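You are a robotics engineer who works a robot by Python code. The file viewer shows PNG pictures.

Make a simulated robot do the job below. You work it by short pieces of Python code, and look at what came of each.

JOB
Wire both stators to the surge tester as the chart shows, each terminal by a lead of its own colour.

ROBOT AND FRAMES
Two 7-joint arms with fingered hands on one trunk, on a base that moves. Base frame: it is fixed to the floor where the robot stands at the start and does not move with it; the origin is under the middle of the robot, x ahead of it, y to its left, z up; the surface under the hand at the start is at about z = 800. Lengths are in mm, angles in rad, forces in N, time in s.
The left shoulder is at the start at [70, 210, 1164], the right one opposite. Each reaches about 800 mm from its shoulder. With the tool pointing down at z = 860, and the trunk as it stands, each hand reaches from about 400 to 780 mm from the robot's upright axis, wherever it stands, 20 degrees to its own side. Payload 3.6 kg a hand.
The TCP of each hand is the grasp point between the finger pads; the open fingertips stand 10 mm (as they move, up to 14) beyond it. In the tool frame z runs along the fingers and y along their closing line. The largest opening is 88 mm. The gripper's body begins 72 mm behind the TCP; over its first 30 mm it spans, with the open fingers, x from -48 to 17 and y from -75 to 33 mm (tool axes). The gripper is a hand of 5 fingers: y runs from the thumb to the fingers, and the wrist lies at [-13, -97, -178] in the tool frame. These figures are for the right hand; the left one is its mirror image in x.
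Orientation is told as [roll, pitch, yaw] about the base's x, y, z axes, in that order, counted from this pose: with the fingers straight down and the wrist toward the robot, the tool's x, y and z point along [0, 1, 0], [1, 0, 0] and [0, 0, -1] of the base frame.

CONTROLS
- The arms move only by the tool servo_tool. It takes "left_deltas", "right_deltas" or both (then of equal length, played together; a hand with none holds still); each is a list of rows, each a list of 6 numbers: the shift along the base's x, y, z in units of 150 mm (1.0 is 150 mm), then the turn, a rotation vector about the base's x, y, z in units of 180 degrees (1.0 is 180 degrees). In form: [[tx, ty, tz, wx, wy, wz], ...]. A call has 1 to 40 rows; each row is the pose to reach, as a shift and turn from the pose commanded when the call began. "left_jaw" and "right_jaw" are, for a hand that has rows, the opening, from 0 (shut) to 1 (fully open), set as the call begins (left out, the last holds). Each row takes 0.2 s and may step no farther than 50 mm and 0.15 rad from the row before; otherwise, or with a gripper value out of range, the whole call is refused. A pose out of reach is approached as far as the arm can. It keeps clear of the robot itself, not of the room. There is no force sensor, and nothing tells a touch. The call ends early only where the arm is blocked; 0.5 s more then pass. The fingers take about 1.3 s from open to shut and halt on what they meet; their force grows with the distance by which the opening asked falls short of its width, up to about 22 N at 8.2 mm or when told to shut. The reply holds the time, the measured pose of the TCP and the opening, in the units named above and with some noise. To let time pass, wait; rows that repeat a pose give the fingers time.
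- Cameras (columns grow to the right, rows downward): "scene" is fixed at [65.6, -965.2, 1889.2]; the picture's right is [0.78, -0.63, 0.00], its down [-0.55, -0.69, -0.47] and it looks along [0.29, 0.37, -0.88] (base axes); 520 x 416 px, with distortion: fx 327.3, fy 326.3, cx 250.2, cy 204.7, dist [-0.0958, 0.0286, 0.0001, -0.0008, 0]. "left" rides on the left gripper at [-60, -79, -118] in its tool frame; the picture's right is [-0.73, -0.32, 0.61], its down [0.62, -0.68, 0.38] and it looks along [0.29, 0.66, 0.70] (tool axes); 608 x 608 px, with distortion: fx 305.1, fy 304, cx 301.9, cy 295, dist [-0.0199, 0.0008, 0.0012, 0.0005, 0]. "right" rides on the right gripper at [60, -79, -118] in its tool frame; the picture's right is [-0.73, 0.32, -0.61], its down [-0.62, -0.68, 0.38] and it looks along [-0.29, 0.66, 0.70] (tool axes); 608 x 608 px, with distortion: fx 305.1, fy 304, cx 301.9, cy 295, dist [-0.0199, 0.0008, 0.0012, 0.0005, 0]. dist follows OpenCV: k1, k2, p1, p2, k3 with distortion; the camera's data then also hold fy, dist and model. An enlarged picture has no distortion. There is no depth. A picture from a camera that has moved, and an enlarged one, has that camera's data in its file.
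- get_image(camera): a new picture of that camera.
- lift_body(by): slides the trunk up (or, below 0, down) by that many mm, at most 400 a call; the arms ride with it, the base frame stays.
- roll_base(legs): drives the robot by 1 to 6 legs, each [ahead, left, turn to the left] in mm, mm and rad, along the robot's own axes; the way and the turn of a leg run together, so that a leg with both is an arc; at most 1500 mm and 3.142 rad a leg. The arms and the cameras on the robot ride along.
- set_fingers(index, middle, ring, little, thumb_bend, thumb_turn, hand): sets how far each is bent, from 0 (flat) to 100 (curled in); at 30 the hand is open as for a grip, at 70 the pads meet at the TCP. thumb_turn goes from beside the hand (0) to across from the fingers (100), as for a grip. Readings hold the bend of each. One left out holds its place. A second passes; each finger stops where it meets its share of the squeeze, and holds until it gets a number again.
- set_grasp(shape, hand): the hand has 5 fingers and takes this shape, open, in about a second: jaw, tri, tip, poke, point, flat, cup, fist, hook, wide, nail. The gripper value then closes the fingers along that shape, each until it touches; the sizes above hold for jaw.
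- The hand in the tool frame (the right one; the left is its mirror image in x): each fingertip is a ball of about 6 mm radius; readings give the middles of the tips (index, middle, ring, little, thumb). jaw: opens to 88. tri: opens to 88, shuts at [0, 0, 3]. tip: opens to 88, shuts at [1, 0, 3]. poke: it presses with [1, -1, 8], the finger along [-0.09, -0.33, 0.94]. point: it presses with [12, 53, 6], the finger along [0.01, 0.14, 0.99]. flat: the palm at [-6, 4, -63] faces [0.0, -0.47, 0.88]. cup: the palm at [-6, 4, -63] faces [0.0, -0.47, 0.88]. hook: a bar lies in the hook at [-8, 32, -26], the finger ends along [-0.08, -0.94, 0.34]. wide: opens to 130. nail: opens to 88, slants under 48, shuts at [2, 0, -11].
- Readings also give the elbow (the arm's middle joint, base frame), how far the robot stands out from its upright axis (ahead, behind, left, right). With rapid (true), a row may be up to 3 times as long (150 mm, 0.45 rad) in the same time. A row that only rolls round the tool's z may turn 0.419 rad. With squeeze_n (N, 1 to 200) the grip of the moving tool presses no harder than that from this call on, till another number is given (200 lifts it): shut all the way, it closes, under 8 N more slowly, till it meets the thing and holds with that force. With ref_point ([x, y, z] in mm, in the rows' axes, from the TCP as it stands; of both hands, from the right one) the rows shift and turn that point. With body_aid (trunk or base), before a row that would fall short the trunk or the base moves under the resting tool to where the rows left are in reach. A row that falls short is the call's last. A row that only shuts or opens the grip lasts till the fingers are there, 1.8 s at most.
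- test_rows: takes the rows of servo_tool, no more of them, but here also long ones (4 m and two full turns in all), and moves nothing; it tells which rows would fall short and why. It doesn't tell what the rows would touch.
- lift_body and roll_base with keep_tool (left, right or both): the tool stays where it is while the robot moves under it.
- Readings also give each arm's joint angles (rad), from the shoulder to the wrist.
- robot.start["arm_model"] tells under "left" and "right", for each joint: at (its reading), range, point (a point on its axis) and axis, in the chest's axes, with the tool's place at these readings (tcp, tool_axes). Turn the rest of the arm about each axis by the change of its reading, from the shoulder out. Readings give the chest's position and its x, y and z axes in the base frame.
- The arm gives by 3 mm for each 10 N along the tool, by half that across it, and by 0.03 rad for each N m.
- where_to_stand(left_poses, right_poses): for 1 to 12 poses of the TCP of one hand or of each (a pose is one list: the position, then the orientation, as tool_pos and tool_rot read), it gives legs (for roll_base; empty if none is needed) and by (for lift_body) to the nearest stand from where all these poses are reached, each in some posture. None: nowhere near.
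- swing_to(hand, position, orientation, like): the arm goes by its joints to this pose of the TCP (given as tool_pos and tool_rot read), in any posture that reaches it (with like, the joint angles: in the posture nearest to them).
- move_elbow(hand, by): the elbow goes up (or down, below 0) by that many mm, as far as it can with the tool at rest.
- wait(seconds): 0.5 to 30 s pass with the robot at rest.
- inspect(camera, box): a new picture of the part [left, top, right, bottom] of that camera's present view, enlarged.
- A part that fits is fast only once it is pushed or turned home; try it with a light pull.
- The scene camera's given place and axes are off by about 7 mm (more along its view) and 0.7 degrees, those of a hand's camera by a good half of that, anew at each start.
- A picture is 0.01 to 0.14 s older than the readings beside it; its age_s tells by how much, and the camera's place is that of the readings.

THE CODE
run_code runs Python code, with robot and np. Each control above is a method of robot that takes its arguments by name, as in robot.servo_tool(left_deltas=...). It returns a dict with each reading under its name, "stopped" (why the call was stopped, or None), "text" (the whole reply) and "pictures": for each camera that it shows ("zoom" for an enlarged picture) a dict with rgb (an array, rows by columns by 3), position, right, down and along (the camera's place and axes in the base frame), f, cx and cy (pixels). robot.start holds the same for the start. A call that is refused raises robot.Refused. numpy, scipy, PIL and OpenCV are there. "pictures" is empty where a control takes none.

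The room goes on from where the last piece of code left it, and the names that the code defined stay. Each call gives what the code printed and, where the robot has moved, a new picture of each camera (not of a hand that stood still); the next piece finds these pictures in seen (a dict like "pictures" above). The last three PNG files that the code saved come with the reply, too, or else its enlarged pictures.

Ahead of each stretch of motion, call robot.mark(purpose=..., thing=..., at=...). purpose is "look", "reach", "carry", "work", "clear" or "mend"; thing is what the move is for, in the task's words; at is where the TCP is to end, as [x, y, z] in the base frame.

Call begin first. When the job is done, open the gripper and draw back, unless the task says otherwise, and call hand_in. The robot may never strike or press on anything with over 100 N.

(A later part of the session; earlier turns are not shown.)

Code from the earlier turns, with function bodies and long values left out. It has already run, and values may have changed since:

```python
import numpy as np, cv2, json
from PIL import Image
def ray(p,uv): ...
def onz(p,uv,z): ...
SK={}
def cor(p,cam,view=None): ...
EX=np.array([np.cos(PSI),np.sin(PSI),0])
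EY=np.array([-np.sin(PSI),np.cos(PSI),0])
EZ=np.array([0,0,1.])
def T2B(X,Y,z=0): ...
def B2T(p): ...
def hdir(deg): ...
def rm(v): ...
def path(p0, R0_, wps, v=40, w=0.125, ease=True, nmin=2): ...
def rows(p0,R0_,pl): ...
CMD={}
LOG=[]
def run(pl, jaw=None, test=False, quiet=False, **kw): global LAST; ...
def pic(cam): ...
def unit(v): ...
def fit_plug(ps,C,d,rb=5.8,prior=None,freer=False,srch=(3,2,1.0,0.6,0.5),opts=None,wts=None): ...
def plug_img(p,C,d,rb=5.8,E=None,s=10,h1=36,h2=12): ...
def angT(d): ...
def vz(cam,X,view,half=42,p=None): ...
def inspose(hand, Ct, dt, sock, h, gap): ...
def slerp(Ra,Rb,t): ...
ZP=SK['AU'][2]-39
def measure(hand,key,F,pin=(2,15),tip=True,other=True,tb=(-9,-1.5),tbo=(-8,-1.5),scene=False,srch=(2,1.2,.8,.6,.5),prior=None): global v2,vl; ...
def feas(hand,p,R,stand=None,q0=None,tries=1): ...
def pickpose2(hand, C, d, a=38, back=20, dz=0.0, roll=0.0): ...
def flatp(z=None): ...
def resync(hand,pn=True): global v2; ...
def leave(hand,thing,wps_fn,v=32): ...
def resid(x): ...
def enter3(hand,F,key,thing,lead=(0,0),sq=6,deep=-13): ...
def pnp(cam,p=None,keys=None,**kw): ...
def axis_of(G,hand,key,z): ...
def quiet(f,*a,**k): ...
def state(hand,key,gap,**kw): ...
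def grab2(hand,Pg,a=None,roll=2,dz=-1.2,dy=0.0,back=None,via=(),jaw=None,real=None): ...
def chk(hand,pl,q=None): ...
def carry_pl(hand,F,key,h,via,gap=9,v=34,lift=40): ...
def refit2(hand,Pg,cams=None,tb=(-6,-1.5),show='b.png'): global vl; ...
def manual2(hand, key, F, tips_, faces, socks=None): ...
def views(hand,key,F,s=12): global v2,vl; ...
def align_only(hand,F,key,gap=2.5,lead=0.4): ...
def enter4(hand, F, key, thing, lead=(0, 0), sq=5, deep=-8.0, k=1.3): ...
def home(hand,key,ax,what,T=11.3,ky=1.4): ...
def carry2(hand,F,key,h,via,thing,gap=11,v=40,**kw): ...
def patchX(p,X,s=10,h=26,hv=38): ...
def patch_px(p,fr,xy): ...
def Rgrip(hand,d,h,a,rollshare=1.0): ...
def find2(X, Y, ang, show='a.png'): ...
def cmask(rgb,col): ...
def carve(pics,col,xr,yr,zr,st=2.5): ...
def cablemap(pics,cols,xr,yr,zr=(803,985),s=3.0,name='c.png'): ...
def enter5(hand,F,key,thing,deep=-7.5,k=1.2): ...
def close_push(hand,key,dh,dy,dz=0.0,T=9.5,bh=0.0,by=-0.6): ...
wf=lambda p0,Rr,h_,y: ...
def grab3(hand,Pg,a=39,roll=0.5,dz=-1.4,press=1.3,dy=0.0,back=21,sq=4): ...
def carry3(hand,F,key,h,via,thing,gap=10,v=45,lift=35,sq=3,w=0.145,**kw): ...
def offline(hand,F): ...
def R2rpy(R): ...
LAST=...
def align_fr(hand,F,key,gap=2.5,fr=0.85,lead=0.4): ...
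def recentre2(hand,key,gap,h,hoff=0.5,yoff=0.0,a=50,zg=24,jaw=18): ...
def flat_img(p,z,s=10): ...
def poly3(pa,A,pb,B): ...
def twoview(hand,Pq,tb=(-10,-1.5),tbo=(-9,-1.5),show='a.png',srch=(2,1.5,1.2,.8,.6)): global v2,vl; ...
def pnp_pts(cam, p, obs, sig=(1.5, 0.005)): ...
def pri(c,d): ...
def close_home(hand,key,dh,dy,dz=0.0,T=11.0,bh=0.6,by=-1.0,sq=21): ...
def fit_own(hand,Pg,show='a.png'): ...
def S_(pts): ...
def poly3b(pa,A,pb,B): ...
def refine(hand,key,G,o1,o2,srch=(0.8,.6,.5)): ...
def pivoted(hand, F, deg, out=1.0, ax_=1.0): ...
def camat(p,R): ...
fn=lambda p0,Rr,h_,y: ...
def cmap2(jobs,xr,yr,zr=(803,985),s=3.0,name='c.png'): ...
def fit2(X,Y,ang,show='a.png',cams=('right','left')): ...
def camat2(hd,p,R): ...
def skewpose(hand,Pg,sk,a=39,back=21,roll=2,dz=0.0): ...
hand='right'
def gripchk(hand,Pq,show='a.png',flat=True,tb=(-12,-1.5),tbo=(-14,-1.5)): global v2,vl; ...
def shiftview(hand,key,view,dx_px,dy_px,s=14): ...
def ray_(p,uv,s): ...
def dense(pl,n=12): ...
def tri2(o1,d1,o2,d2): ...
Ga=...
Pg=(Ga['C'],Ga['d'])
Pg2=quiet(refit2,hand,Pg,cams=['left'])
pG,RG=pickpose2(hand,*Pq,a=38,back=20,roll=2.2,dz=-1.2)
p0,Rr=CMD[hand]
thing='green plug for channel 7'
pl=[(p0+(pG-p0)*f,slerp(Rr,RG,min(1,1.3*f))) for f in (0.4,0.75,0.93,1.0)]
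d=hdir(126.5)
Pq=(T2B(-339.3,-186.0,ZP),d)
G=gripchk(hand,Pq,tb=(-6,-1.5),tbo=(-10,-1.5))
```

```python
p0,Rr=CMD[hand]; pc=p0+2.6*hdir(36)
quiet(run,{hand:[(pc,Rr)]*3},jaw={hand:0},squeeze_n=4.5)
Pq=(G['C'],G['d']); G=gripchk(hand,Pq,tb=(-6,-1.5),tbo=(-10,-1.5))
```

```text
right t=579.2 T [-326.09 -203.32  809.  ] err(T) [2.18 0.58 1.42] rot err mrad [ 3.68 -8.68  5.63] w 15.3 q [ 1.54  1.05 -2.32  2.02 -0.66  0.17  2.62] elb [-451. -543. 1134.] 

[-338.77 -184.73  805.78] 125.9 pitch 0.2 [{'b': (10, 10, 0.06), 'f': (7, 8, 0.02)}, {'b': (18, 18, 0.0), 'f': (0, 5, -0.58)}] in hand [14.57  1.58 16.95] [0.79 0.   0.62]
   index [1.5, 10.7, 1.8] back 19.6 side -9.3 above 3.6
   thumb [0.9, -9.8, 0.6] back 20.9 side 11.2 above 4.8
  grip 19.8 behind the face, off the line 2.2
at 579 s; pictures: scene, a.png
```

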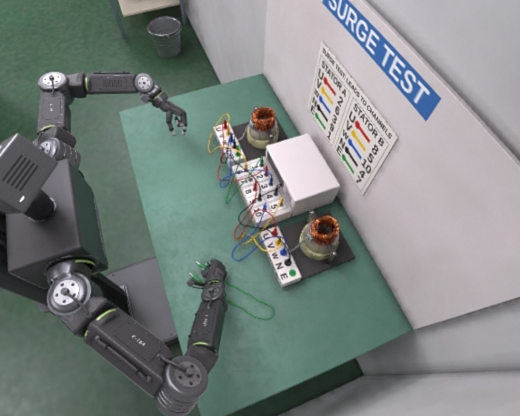

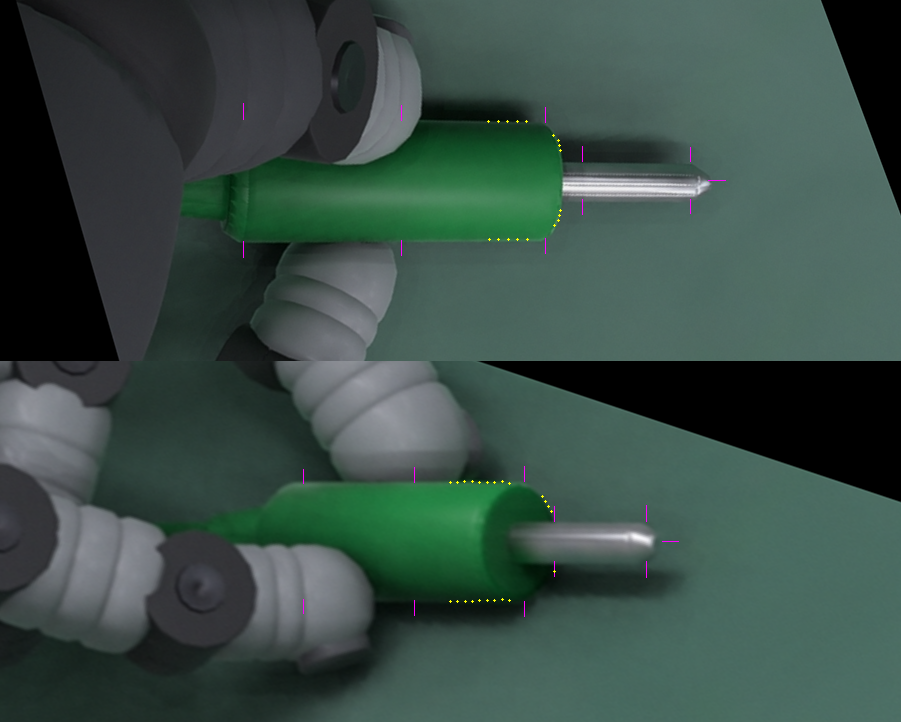

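```python
p0,Rr=CMD[hand]; pc=p0+1.6*EZ+0.8*hdir(36)
quiet(run,{hand:[(pc,Rr)]*2},squeeze_n=4.5)
Pq=(G['C'],G['d']); G=gripchk(hand,Pq,tb=(-6,-1.5),tbo=(-10,-1.5))
for r in LOG[-120:]:
    ft=r['right_fingertips']; tp=B2T(np.array(r['right_tool_pos'])) if 'right_tool_pos' in r else None
    if tp is not None and tp[2]<835: print(round(r['time'],1) if 'time' in r else '',tp.round(1),[ (k,v) for k,v in r.items() if 'right' in k and ('open' in k or 'jaw' in k or 'width' in k)],ft[0],ft[4])
print([k for k in LAST.keys()])
```

```text
right t=579.8 T [-325.76 -202.69  809.1 ] err(T) [ 1.86  0.74 -0.08] rot err mrad [ 3.36 -7.73  3.63] w 14.5 q [ 1.55  1.05 -2.33  2.02 -0.66  0.17  2.63] elb [-449. -544. 1133.] 

[-338.41 -183.94  804.7 ] 125.9 pitch 0.4 [{'b': (10, 10, 0.07), 'f': (7, 8, 0.01)}, {'b': (16, 18, -0.04), 'f': (2, 7, -0.29)}] in hand [14.12  1.92 18.06] [0.79 0.   0.61]
   index [1.3, 11.1, 1.6] back 20.2 side -9.4 above 4.9
   thumb [0.5, -10.6, 3.3] back 19.9 side 12.3 above 3.8
  grip 20.2 behind the face, off the line 3.5
 [-190.1  423.6  809.5] [('right_gripper_width', 17.0)] [-0.3, 14.6, 4.0] [1.8, -16.7, 3.0]
 [-189.8  424.8  809. ] [('right_gripper_width', 6.3)] [1.1, 9.4, 3.2] [1.6, -9.9, 2.2]
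 [-239.2 -272.   809.4] [('right_gripper_width', 19.6)] [1.6, 16.2, 3.2] [0.3, -17.6, 3.5]
 [-238.9 -272.3  809.7] [('right_gripper_width', 6.4)] [1.2, 12.0, 4.3] [-0.2, -8.4, 2.8]
 [-383.   136.9  809.6] [('right_gripper_width', 21.1)] [0.8, 14.1, 3.1] [1.4, -16.1, 1.9]
 [-382.8  138.7  808.2] [('right_gripper_width', 19.2)] [1.5, 10.9, 2.6] [3.6, -9.9, 1.6]
 [-396.8  139.2  810.7] [('right_gripper_width', 18.3)] [0.1, 14.8, 3.6] [0.5, -16.3, 3.3]
 [-395.   138.7  810.6] [('right_gripper_width', 4.5)] [1.4, 11.5, 4.2] [0.8, -7.7, 3.1]
 [-396.8  137.5  832.5] [('right_gripper_width', 4.4)] [0.1, 10.4, 4.7] [0.4, -9.1, 3.0]
 [-326.1 -204.9  809.1] [('right_gripper_width', 18.5)] [0.8, 12.6, 3.3] [1.3, -13.0, 1.7]
 [-326.1 -203.3  809. ] [('right_gripper_width', 15.3)] [1.5, 10.7, 1.8] [0.9, -9.8, 0.6]
 [-325.8 -202.7  809.1] [('right_gripper_width', 14.5)] [1.3, 11.1, 1.6] [0.5, -10.6, 3.3]
['stopped', 'text', 'time_s', 'left_tool_pos', 'left_tool_rot', 'left_gripper_width', 'left_shape', 'left_bend', 'left_fingertips', 'left_joint angles', 'left_elbow', 'right_tool_pos', 'right_tool_rot', 'right_gripper_width', 'right_shape', 'right_bend', 'right_fingertips', 'right_joint angles', 'right_elbow', "right joints allow a turn about the tool's z of", 'trunk travel left (down, up)', 'robot x, y, heading', 'stands out', 'chest position', 'chest axes', 'pictures']
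at 580 s; pictures: scene, a.png
```

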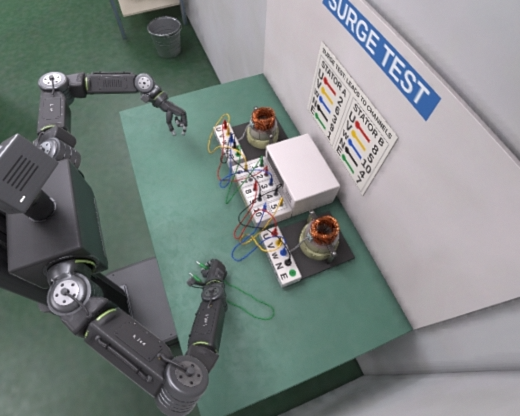

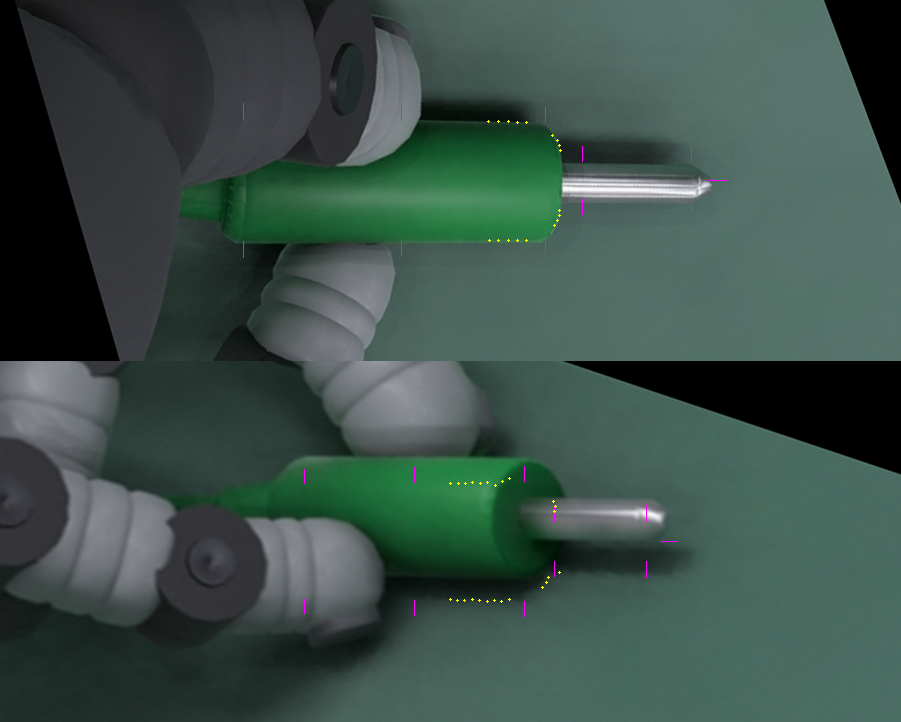

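```python
p0,Rr=CMD[hand]; pc=p0+1.0*EZ+0.8*hdir(36)
quiet(run,{hand:[(pc,Rr)]*3},jaw={hand:0},squeeze_n=5)
Pq=(T2B(-338.6,-184.6,ZP),hdir(125.9)); G=gripchk(hand,Pq,tb=(-6,-1.5),tbo=(-10,-1.5))
```

```text
right t=580.8 T [-324.11 -204.57  810.9 ] err(T) [ 2.87 -1.61  0.72] rot err mrad [ 1.8  -2.99  2.63] w 10.3 q [ 1.56  1.05 -2.33  2.02 -0.66  0.17  2.63] elb [-452. -544. 1139.] 

[-338.15 -185.12  806.96] 125.0 pitch 0.2 [{'b': (10, 10, -0.0), 'f': (7, 8, -0.0)}, {'b': (18, 18, 0.04), 'f': (1, 2, 0.3)}] in hand [14.56  1.11 16.76] [0.79 0.02 0.61]
   index [1.5, 11.5, 3.4] back 18.3 side -10.8 above 2.1
   thumb [-0.1, -10.0, 2.4] back 20.6 side 10.6 above 2.7
  grip 19.7 behind the face, off the line 2.1
at 581 s; pictures: scene, right, a.png
```

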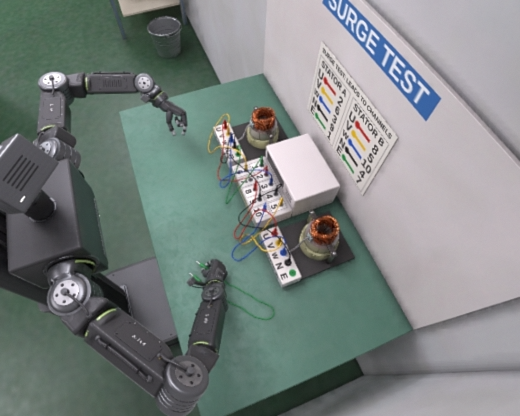

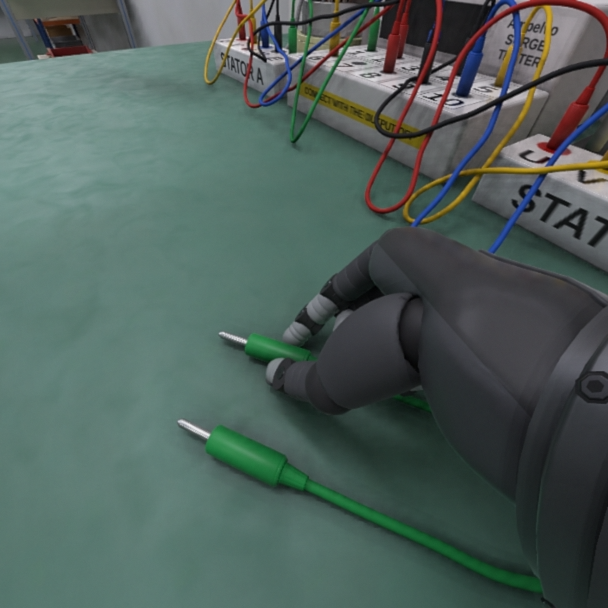

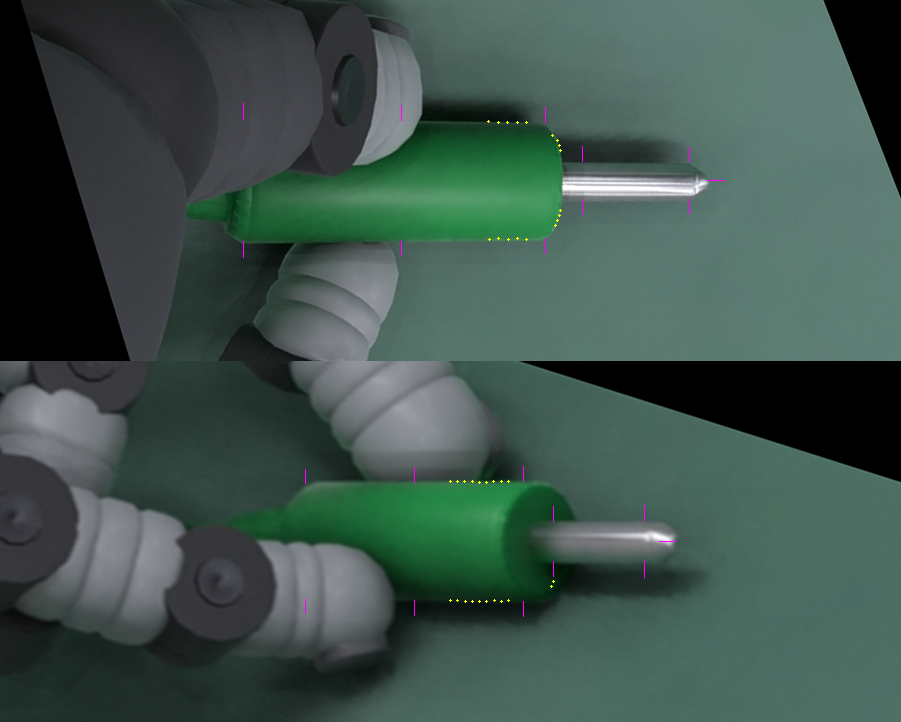

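```python
p0,Rr=CMD[hand]
robot.mark(purpose='carry',thing=thing,at=(SK['7']+45*EZ).round().tolist())
quiet(run,{hand:[(p0+g*EZ,Rr) for g in (3,9,17,26)]},squeeze_n=4.5)
Pq=(G['C']+23*EZ,G['d']); F=gripchk(hand,Pq,flat=False,tb=(-6,-1.5),tbo=(-10,-1.5))
```

```text
right t=582.1 T [-323.66 -204.64  834.7 ] err(T) [ 3.31 -1.68 -1.48] rot err mrad [ 1.8  -2.99  2.63] w 11.5 q [ 1.7   1.06 -2.42  2.08 -0.66  0.17  2.69] elb [-452. -545. 1160.] 

[-338.22 -185.64  832.2 ] 126.6 pitch 0.5 [{'b': (10, 10, -0.01), 'f': (8, 8, -0.0)}, {'b': (12, 16, -0.0), 'f': (2, 2, 0.24)}] in hand [14.67  0.52 16.34] [ 0.79 -0.01  0.61]
   index [1.5, 11.5, 3.4] back 18.4 side -10.8 above 1.8
   thumb [-0.1, -10.0, 2.4] back 20.1 side 10.7 above 2.4
  grip 19.5 behind the face, off the line 1.8
at 582 s; pictures: scene, right, a.png
```

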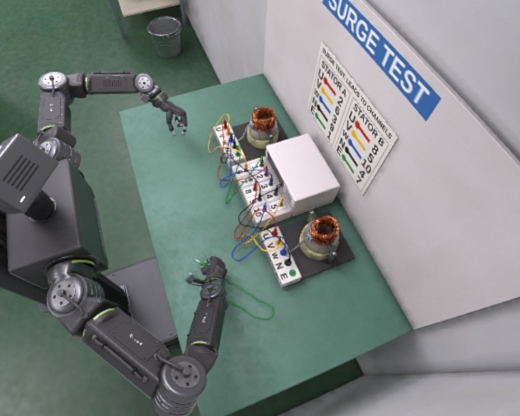

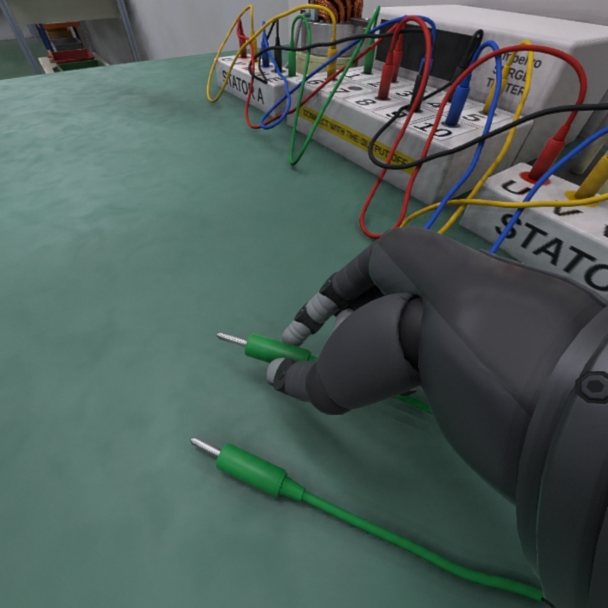

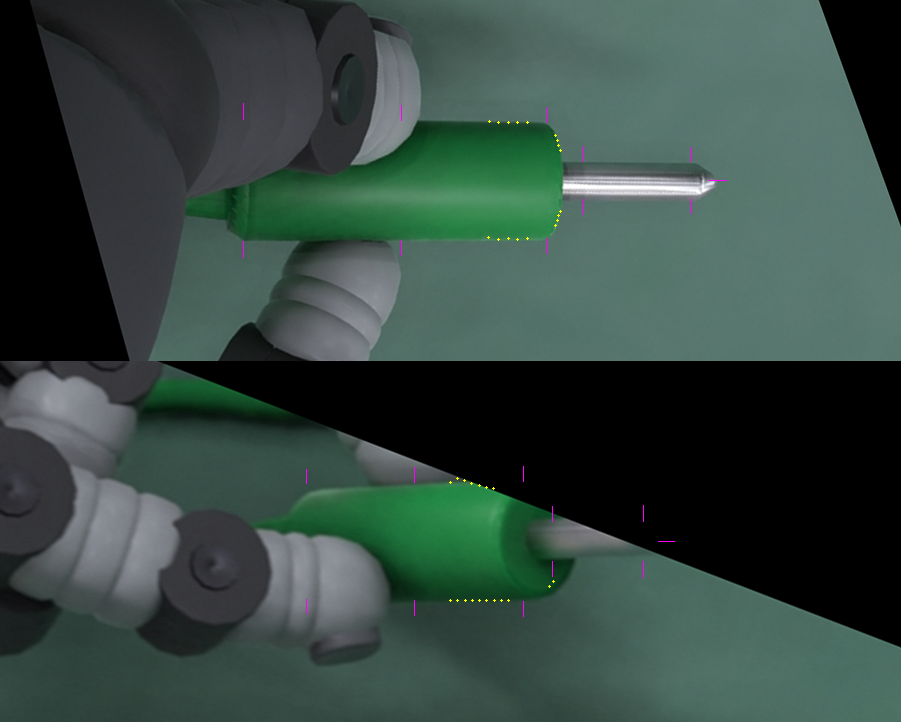

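```python
key='7'; h=3
resync(hand,pn=False)
Fp=pivoted(hand,F,-3,0.8,0.8)
lane=T2B(-88,59,B2T(SK[key])[2])
pH,RH=inspose(hand,Fp['Ct'],Fp['dt'],lane,h,11)
p0,Rr=CMD[hand]
wps=[(T2B(-312,-160,880),slerp(Rr,RH,0.22)),(T2B(-215,0,945),slerp(Rr,RH,0.85)),(pH+26*EZ-22*EX+3*EY,RH),(pH,RH)]
pl=path(p0,Rr,wps,40,0.14)
print(B2T(pH),len(pl))
if run({hand:pl},test=True):
    robot.mark(purpose='carry',thing=thing,at=pH.round().tolist())
    quiet(run,{hand:pl},jaw={hand:0},squeeze_n=4.5); print(LAST['right_fingertips'])
    F=quiet(measure,hand,key,Fp,srch=(3.5,2.5,1.8,1.2,.8,.6,.5),tb=(-7,-1.5),tbo=(-6,-1.5))
```

```text
[-92.85  58.22 912.19] 17
17 rows: right hand would fall short: row 3, 4, 5, 6, 7, 8, 9, 10, 11, 12, 13 (row 3: joint 3, 7 at its end (1 is at the shoulder); short by 22.0 mm and 0.14 rad; another posture of the arm reaches the last pose; with body_aid the robot looks for a place from which the rows are in reach)
right fingertips at the last pose, as now bent (base frame): [[473.0, -426.0, 909.0], [435.0, -431.0, 942.0], [438.0, -434.0, 957.0], [439.0, -435.0, 968.0], [467.0, -447.0, 910.0]]
at 582 s; pictures: scene
```

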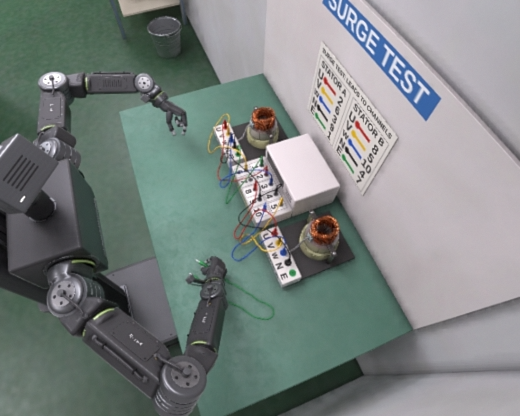

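```python
import itertools
def tst(pl):
    t=robot.test_rows(right_deltas=rows(*CMD['right'],pl)); return t['text'].split('\n')[0]
for w1,w2 in [(((-305,-200,865),0.3),((-225,-70,935),0.85)),(((-300,-205,865),0.4),((-240,-110,925),0.9)),(((-295,-190,870),0.35),((-200,-10,945),1.0)),(((-290,-210,870),0.5),((-225,-80,935),1.0))]:
    wps=[(T2B(*w1[0]),slerp(Rr,RH,w1[1])),(T2B(*w2[0]),slerp(Rr,RH,w2[1])),(pH+26*EZ-22*EX+0*EY,RH),(pH,RH)]
    pl=path(p0,Rr,wps,42,0.146); print(w1,w2,len(pl),tst(pl))
```

```text
((-305, -200, 865), 0.3) ((-225, -70, 935), 0.85) 18 right hand would fall short: row 3, 4, 5, 6, 7, 8, 9, 10, 11, 12, 13, 14, 15, 16, 17, 18 (row 3: joint 3, 7 at its end (1 is at the shoulder); short by 4.0 mm and 0.07 rad; another posture of the arm reaches the last pose; with body_aid the robot looks for a place from which the rows are in reach)
((-300, -205, 865), 0.4) ((-240, -110, 925), 0.9) 19 right hand would fall short: row 3, 4, 5, 6, 7, 8, 9, 10, 11, 12, 13, 14, 15, 16, 17, 18, 19 (row 3: joint 3, 7 at its end (1 is at the shoulder); short by 2.0 mm and 0.052 rad; another posture of the arm reaches the last pose; with body_aid the robot looks for a place from which the rows are in reach)
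((-295, -190, 870), 0.35) ((-200, -10, 945), 1.0) 18 right hand would fall short: row 3, 4, 5, 6, 7, 8, 9, 10, 11, 12, 13, 14, 15, 16, 17, 18 (row 3: joint 3, 7 at its end (1 is at the shoulder); short by 7.0 mm and 0.105 rad; another posture of the arm reaches the last pose; with body_aid the robot looks for a place from which the rows are in reach)
((-290, -210, 870), 0.5) ((-225, -80, 935), 1.0) 20 right hand would fall short: row 4, 5, 6, 7, 8, 9, 10, 11, 12, 13, 14, 15, 16, 17, 18, 19, 20 (row 4: joint 3, 7 at its end (1 is at the shoulder); short by 7.0 mm and 0.14 rad; another posture of the arm reaches the last pose; with body_aid the robot looks for a place from which the rows are in reach)
at 582 s; pictures: scene
```

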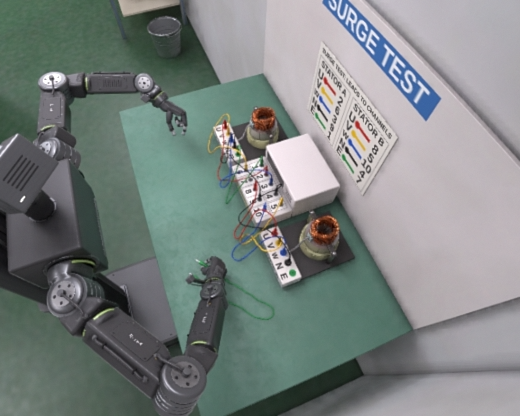

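```python
am=robot.start['arm_model']['right']
print({k:(v if k!='joints' else None) for k,v in am.items()} if isinstance(am,dict) else am)
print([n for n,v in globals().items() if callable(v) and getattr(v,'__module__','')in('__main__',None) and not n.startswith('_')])
ok=[]
for nm,w in [('+X',EX),('-X',-EX),('+Y',EY),('-Y',-EY),('+Z',EZ),('-Z',-EZ)]:
    wps=[(T2B(-305,-190,872),rm(0.2*w)@slerp(Rr,RH,0.25)),(T2B(-222,-50,940),rm(0.12*w)@slerp(Rr,RH,0.8)),(pH+26*EZ-22*EX,RH),(pH,RH)]
    pl=path(p0,Rr,wps,42,0.146); print(nm,len(pl),tst(pl)[:170])
```

```text
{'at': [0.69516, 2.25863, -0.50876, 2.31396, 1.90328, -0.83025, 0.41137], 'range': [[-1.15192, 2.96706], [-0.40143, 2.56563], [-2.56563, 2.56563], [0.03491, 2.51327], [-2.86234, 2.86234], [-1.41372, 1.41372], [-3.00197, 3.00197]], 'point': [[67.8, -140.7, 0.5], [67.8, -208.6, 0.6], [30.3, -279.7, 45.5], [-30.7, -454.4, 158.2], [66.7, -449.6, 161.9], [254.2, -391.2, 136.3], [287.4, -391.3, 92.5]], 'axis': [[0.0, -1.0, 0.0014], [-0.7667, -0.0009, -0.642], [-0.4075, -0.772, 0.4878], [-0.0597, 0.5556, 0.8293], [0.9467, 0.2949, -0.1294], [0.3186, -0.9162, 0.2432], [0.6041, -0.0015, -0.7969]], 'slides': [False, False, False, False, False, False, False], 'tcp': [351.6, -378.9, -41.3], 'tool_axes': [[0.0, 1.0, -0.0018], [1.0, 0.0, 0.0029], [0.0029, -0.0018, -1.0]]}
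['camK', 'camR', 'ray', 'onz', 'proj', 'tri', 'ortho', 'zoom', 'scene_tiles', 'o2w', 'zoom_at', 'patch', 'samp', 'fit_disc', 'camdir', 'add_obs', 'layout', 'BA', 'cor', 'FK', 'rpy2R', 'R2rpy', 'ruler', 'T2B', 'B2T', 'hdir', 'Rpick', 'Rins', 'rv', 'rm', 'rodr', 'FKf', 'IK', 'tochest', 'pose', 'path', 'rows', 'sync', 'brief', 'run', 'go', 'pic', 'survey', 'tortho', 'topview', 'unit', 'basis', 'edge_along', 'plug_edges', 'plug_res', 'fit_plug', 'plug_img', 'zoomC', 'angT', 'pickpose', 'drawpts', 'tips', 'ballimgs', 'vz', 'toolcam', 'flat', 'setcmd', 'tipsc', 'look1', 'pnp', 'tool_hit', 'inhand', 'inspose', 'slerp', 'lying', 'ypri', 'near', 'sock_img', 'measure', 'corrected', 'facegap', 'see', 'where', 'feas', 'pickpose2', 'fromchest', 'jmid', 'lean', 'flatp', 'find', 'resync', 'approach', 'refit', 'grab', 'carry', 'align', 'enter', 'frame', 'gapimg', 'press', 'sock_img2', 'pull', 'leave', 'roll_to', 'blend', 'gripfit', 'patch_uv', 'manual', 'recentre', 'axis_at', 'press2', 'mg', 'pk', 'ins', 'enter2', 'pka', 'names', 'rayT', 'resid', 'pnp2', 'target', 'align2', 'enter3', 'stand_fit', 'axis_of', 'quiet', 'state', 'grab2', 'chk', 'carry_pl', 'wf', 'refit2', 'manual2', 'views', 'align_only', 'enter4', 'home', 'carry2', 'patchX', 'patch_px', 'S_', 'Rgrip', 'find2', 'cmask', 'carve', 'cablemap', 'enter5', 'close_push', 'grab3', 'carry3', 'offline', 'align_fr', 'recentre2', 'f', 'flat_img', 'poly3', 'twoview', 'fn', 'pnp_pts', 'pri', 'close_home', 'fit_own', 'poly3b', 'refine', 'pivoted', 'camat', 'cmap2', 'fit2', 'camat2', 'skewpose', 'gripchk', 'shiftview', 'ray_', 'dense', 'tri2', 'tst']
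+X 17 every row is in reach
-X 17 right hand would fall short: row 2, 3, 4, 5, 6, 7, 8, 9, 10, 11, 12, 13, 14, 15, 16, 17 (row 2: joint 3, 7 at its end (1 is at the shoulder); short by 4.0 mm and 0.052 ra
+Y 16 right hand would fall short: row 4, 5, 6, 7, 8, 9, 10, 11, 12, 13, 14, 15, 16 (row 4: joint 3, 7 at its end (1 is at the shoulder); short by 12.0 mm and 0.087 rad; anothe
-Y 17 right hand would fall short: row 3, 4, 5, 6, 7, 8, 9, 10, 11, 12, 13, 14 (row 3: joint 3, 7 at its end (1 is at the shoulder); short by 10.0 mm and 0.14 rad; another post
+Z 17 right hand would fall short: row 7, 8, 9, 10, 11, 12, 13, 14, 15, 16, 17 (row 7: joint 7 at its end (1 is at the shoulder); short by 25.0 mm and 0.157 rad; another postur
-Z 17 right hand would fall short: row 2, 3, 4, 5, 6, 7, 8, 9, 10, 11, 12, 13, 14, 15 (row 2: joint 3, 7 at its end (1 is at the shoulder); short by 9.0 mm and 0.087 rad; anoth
at 582 s; pictures: scene
```

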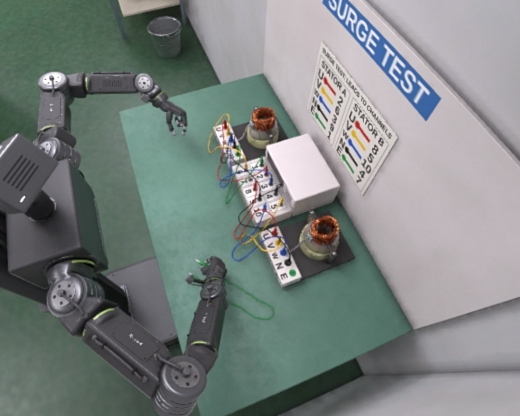

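```python
wps=[(T2B(-305,-190,872),rm(0.24*EX)@slerp(Rr,RH,0.25)),(T2B(-222,-50,940),rm(0.13*EX)@slerp(Rr,RH,0.8)),(pH+26*EZ-22*EX,RH),(pH,RH)]
pl=path(p0,Rr,wps,40,0.14)
if run({hand:pl},test=True):
    robot.mark(purpose='carry',thing=thing,at=pH.round().tolist())
    quiet(run,{hand:pl},jaw={hand:0},squeeze_n=4.5); print(LAST['right_fingertips'])
    F=quiet(measure,hand,key,Fp,srch=(3.5,2.5,1.8,1.2,.8,.6,.5),tb=(-7,-1.5),tbo=(-6,-1.5))
```

```text
18 rows: every row is in reach
right t=586.5 T [-89.49  60.01 910.7 ] err(T) [ 3.35  1.79 -1.49] rot err mrad [0.76 2.9  3.82] w 0.0 q [ 1.67  0.07 -2.14  1.48  0.15 -0.47  0.68] elb [-311. -284. 1171.] 
[[1.0, 2.3, 2.5], [-6.9, -2.9, -45.8], [-21.5, -4.8, -52.1], [-31.6, -6.2, -57.4], [-1.1, -4.2, 3.4]]
in hand [15.45 -1.94 15.25] a 24.2 skew -7.0 [{'b': (5, 11, -0.06), 'p': (13, 22, -0.04), 'f': (1, 7, -0.57), 't': (3, 3, 0.04)}, {'b': (2, 8, 0.32), 'p': (4, 14, -0.19), 'f': (5, 6, 0.02), 't': (0, 3, -0.58)}]
TIP-SOCKET X -28.80 Y 12.14 z 10.25 | lean X -10.1 Y -7.6 deg | face gap 27.81
at 587 s; pictures: scene, right, a.png
```

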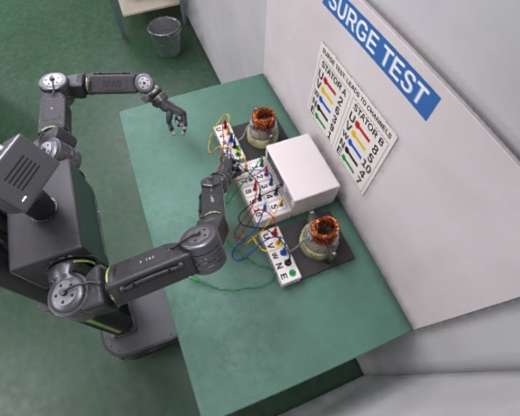

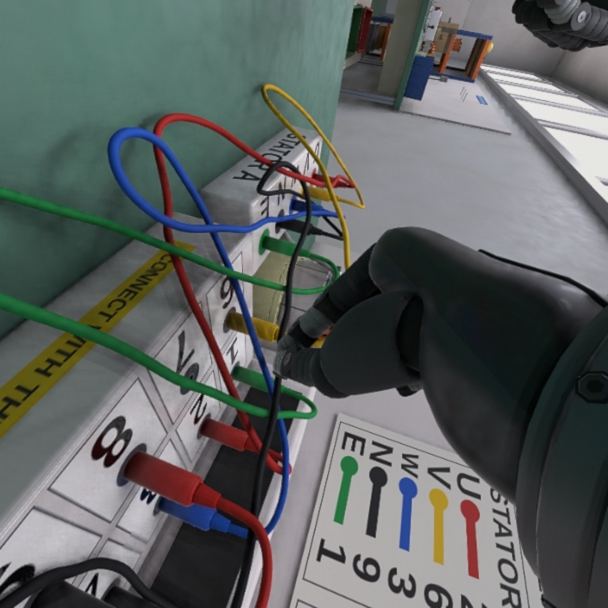

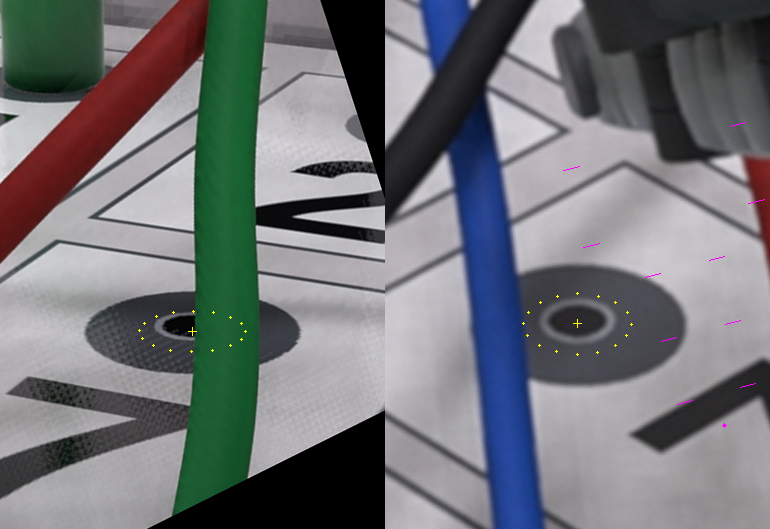

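```python
z=robot.inspect(camera='scene',box=[165,190,305,320]); Image.fromarray(z['pictures']['zoom']['rgb']).resize((1040,834)).save('a.png'); zsc=z['pictures']['zoom']
pl_=pic('left'); Image.fromarray(pl_['rgb']).resize((1000,1000)).save('b.png')
```

```text
at 587 s; pictures: a.png, b.png
```

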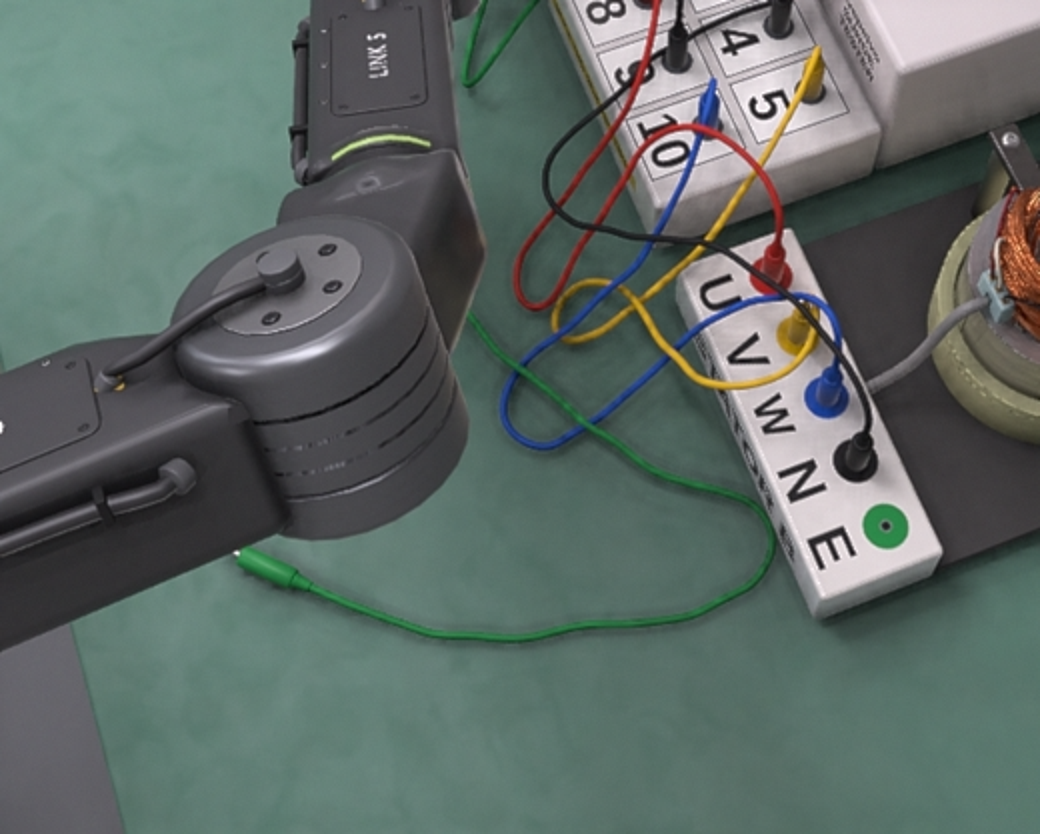

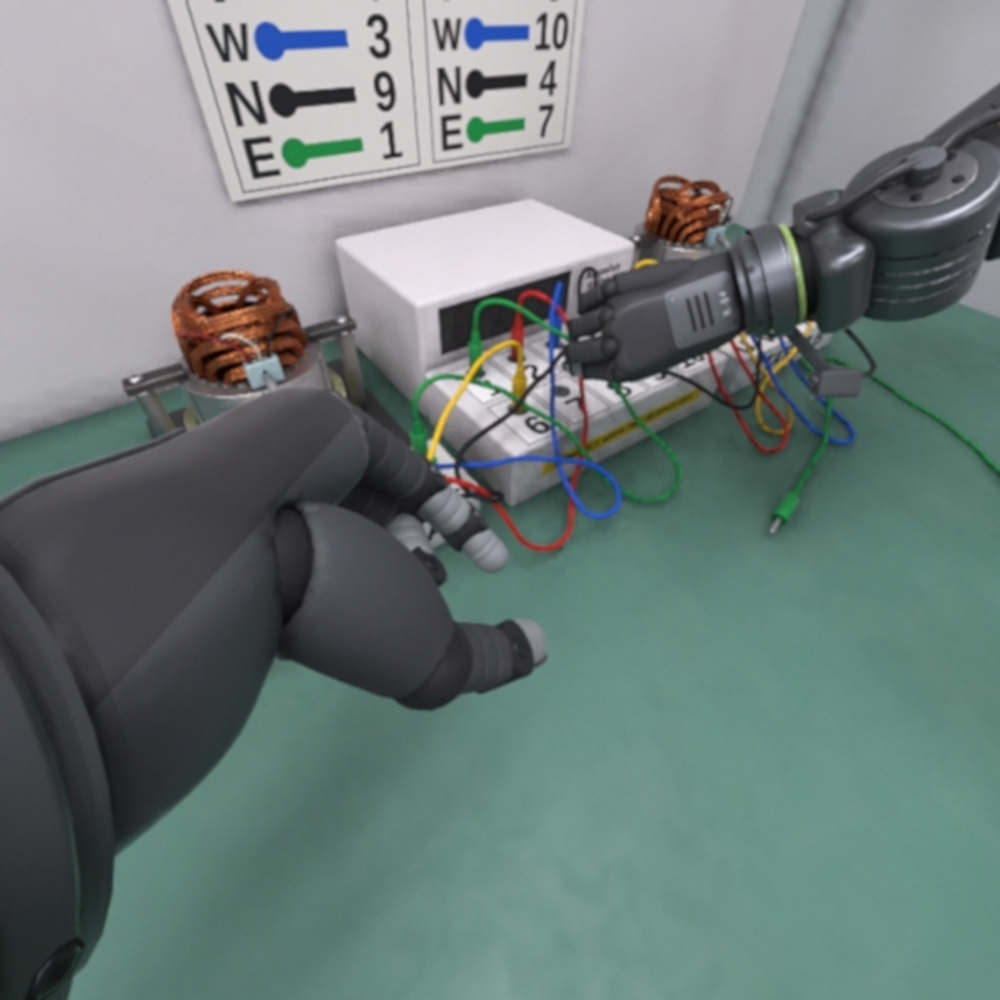

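```python
vl=quiet(pnp,'left',keys=['1','6','7','AE','2'])
pc=cor(pl_,'left',vl)
def hit(p,uv,z):
    o,d=ray(p,*uv) if False else (None,None)
s=608/1000
A1=onz(pc,(780*s,517*s),ZP) if True else None; A2=onz(pc,(793*s,495*s),ZP); A0=onz(pc,(771*s,532*s),ZP)
print(B2T(A0),B2T(A1),B2T(A2),angT(unit(A0-A2)))
```

```text
[-249.18  -26.2   806.93] [-244.04  -46.68  806.93] [-235.84  -78.82  806.93] 104.22436946055032
at 587 s; pictures: 7933_zoom.png, 7934_zoom.png, 7935_zoom.png
```

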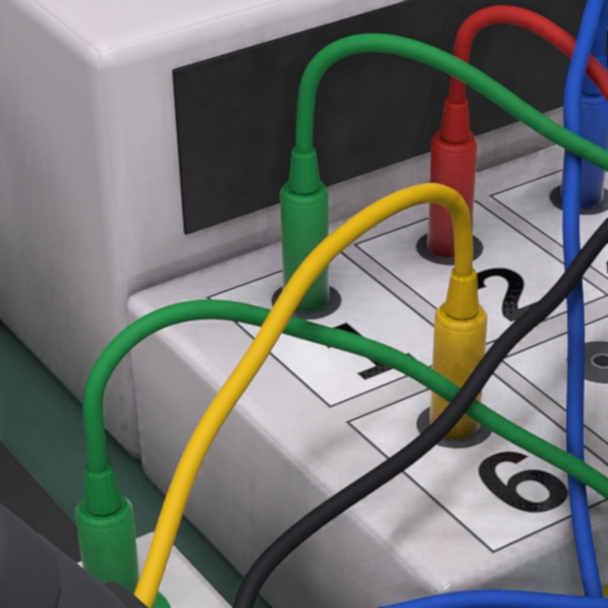

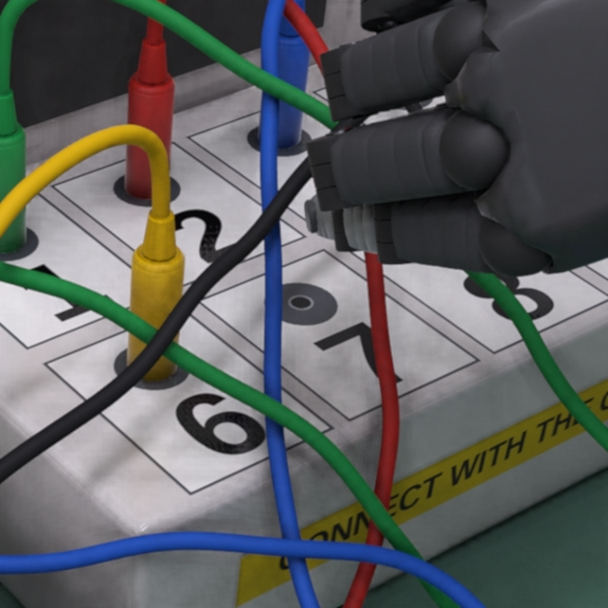

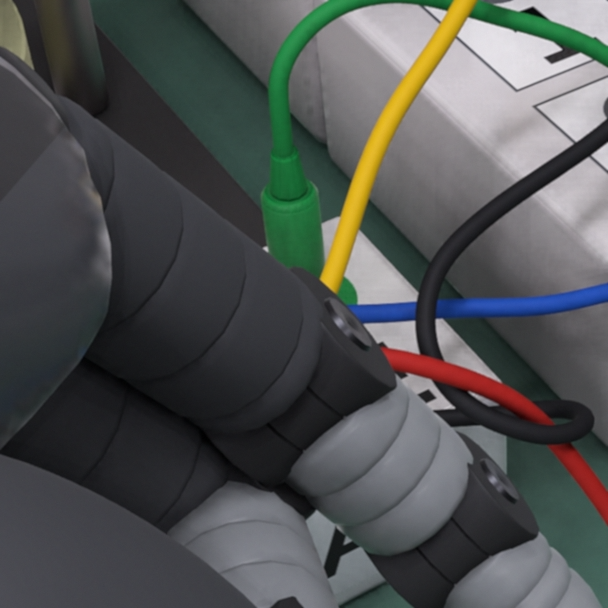

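```python
C=T2B(-244.3,-45,ZP); d=hdir(104); ps=[vz('left',C-10*d,vl,45)]
G=fit_plug(ps,C,d,rb=5.9,prior=flatp(),srch=(2,1.5,1.0,.8,.6)); print(B2T(G['C']),round(angT(G['d']),1),G['info'])
Image.fromarray(plug_img(ps[0],G['C'],G['d'],5.9,G['E'][0],h1=75,h2=15)).save('a.png')
Pg=(G['C'],G['d']); pG,RG=pickpose2(hand,*Pg,a=38,back=20,roll=2.2,dz=0)
q=LAST['right_joint angles']; print(q)
for qs in (q,[1.6,0.6,-2.3,1.8,-0.7,0.2,2.6],[1.6,0.6,-2.3,1.8,2.0,-0.5,0.0]):
    r=feas(hand,pG,RG,q0=qs); print(np.round(r[0],2),r[1],r[2])
p0,Rr=CMD[hand]
for nm,w in [('0',0*EX),('+X',EX),('-X',-EX),('+Y',EY),('-Y',-EY),('+Z',EZ),('-Z',-EZ)]:
    wps=[(p0-45*EX+28*EZ,slerp(Rr,RG,0.03)),(T2B(-215,-10,925),rm(0.2*w)@slerp(Rr,RG,0.6)),(pG+40*EZ,RG),(pG,RG)]
    pl=path(p0,Rr,wps,42,0.146); print(nm,len(pl),tst(pl)[:170])
```

```text
[-245.34  -41.95  806.93] 104.1 [{'b': (56, 56, 0.05), 'p': (28, 28, 0.03), 'f': (6, 8, 0.05), 't': (0, 3, -0.54)}]
[1.669, 0.072, -2.14, 1.48, 0.147, -0.471, 0.684]
[ 1.    0.71 -1.59  1.9   0.58 -0.56  1.54] 1.089510740654306e-13 0.6146174786142153
[ 1.2   0.68 -1.84  1.9   0.44 -0.48  1.81] 2.1774715554942028e-13 0.6146429645999918
[ 1.7   0.37 -2.52  1.9   2.77  0.46 -0.01] 1.3059662069712877e-13 0.04570677907777032
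0 18 every row is in reach
+X 18 every row is in reach
-X 18 every row is in reach
+Y 18 every row is in reach
-Y 18 every row is in reach
+Z 18 every row is in reach
-Z 18 every row is in reach
at 587 s; pictures: scene, a.png
```

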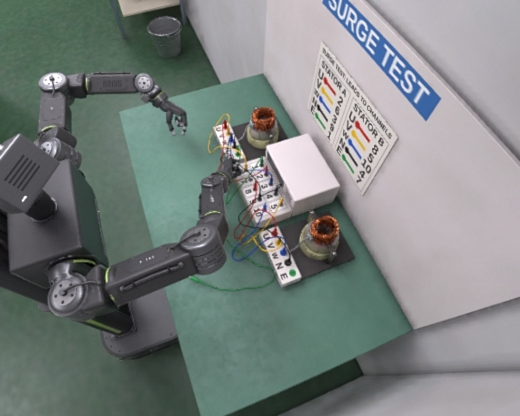

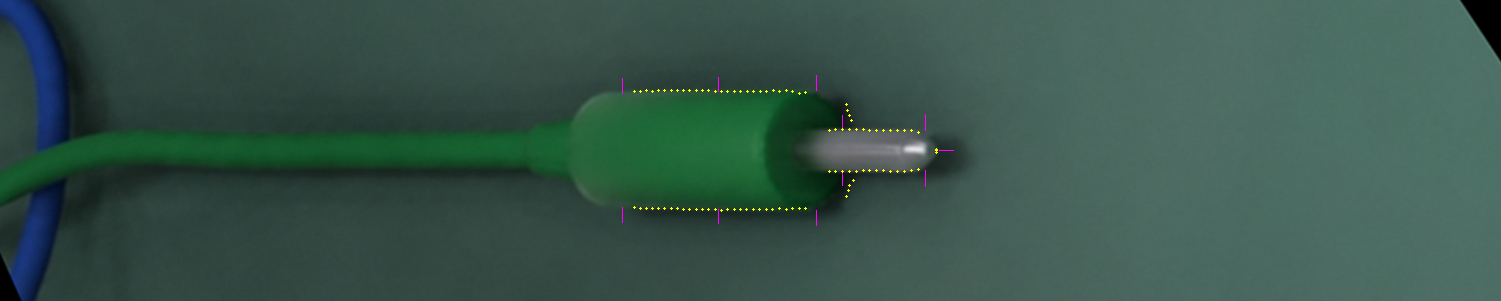

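```python
wps=[(p0-45*EX+28*EZ,slerp(Rr,RG,0.03)),(T2B(-218,-15,922),slerp(Rr,RG,0.6)),(pG+24*EZ,RG)]
pl=path(p0,Rr,wps,42,0.146)
if run({hand:pl},test=True):
    robot.mark(purpose='mend',thing=thing,at=pG.round().tolist())
    quiet(run,{hand:pl},jaw={hand:21/88},squeeze_n=8)
    Pg2=quiet(refit2,hand,Pg,cams=['left']); print(B2T(CMD[hand][0]),B2T(pG))
```

```text
17 rows: every row is in reach
right t=590.6 T [-236.94  -61.09  832.1 ] err(T) [ 2.71  1.95 -0.68] rot err mrad [-2.52 -1.23 -5.43] w 19.7 q [ 1.1   0.72 -1.65  1.96  0.58 -0.59  1.61] elb [-399. -468. 1043.] 
fit [-244.64  -42.98  806.3 ] 104.0 pitch 1.3 [{'b': (9, 9, 0.01), 'p': (19, 28, -0.02), 'f': (7, 8, -0.06)}, {'b': (56, 56, -0.01), 'p': (28, 28, 0.02), 'f': (5, 8, 0.2)}]
[-239.12  -61.94  832.38] [-239.65  -63.04  808.78]
at 591 s; pictures: scene, right, b.png
```

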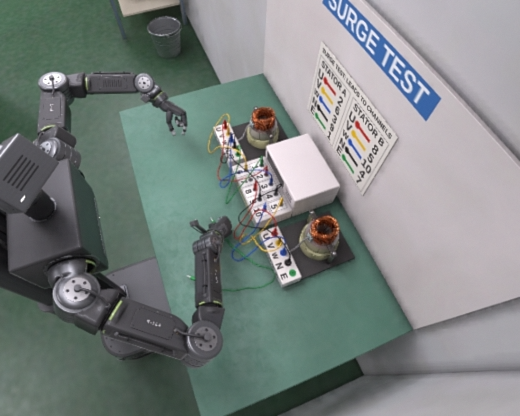

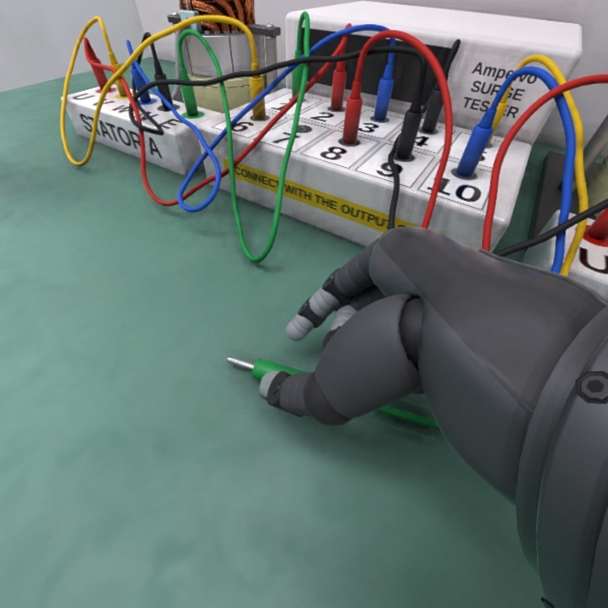

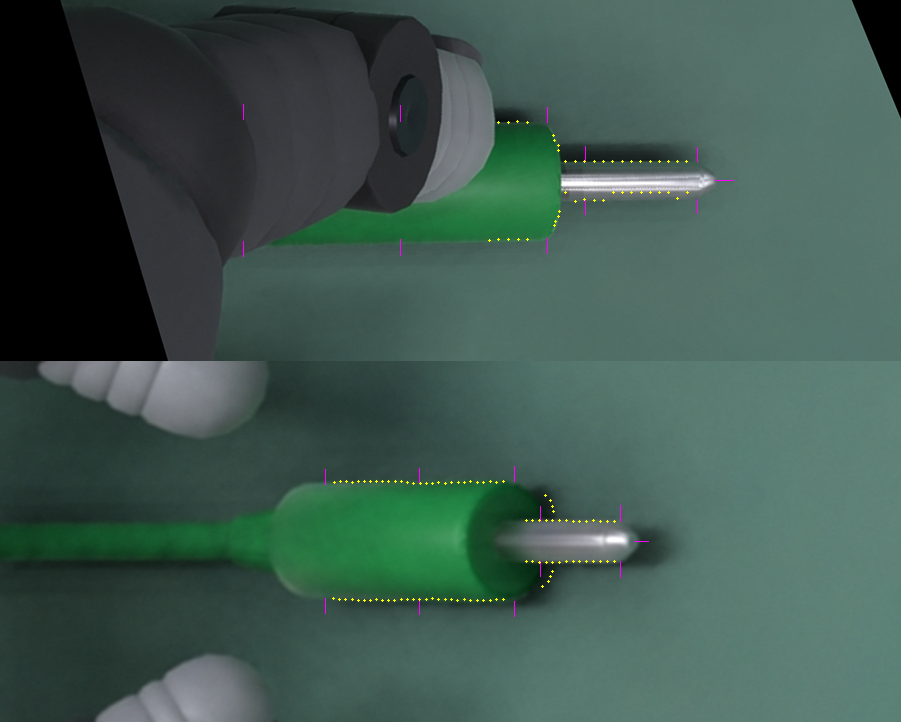

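```python
Pq=(Pg2[0].copy(),hdir(104.0)); Pq[0][2]=806.6
pG,RG=pickpose2(hand,*Pq,a=38,back=20.5,roll=2.0,dz=-0.2)
p0,Rr=CMD[hand]
pl=[(p0+(pG-p0)*f,slerp(Rr,RG,min(1,1.4*f))) for f in (0.5,0.88,1.0)]
quiet(run,{hand:pl})
quiet(run,{hand:[(pG,RG)]*4},jaw={hand:0},squeeze_n=5)
G=gripchk(hand,Pq,tb=(-6,-1.5),tbo=(-10,-1.5))
```

```text
right t=591.8 T [-236.88  -64.85  809.2 ] err(T) [ 2.   -0.28  0.95] rot err mrad [-1.42 -2.82 -0.33] w 20.4 q [ 1.05  0.71 -1.65  1.9   0.54 -0.54  1.6 ] elb [-404. -462. 1029.] 
right t=593.3 T [-236.63  -64.67  809.3 ] err(T) [ 2.26 -0.1   1.05] rot err mrad [ 0.37 -5.95 -1.39] w 6.4 q [ 1.05  0.71 -1.65  1.91  0.54 -0.54  1.6 ] elb [-405. -464. 1030.] 

[-242.7   -43.07  806.68] 105.2 pitch -0.1 [{'b': (10, 10, 0.0), 'f': (8, 8, -0.01)}, {'b': (18, 18, 0.02), 'f': (2, 5, 0.31)}] in hand [14.55  0.72 16.59] [ 0.79 -0.02  0.62]
   index [1.0, 10.3, 4.3] back 18.4 side -9.3 above 1.0
   thumb [1.3, -9.1, 2.5] back 18.9 side 10.1 above 3.2
  grip 19.6 behind the face, off the line 1.9
at 593 s; pictures: scene, right, a.png
```

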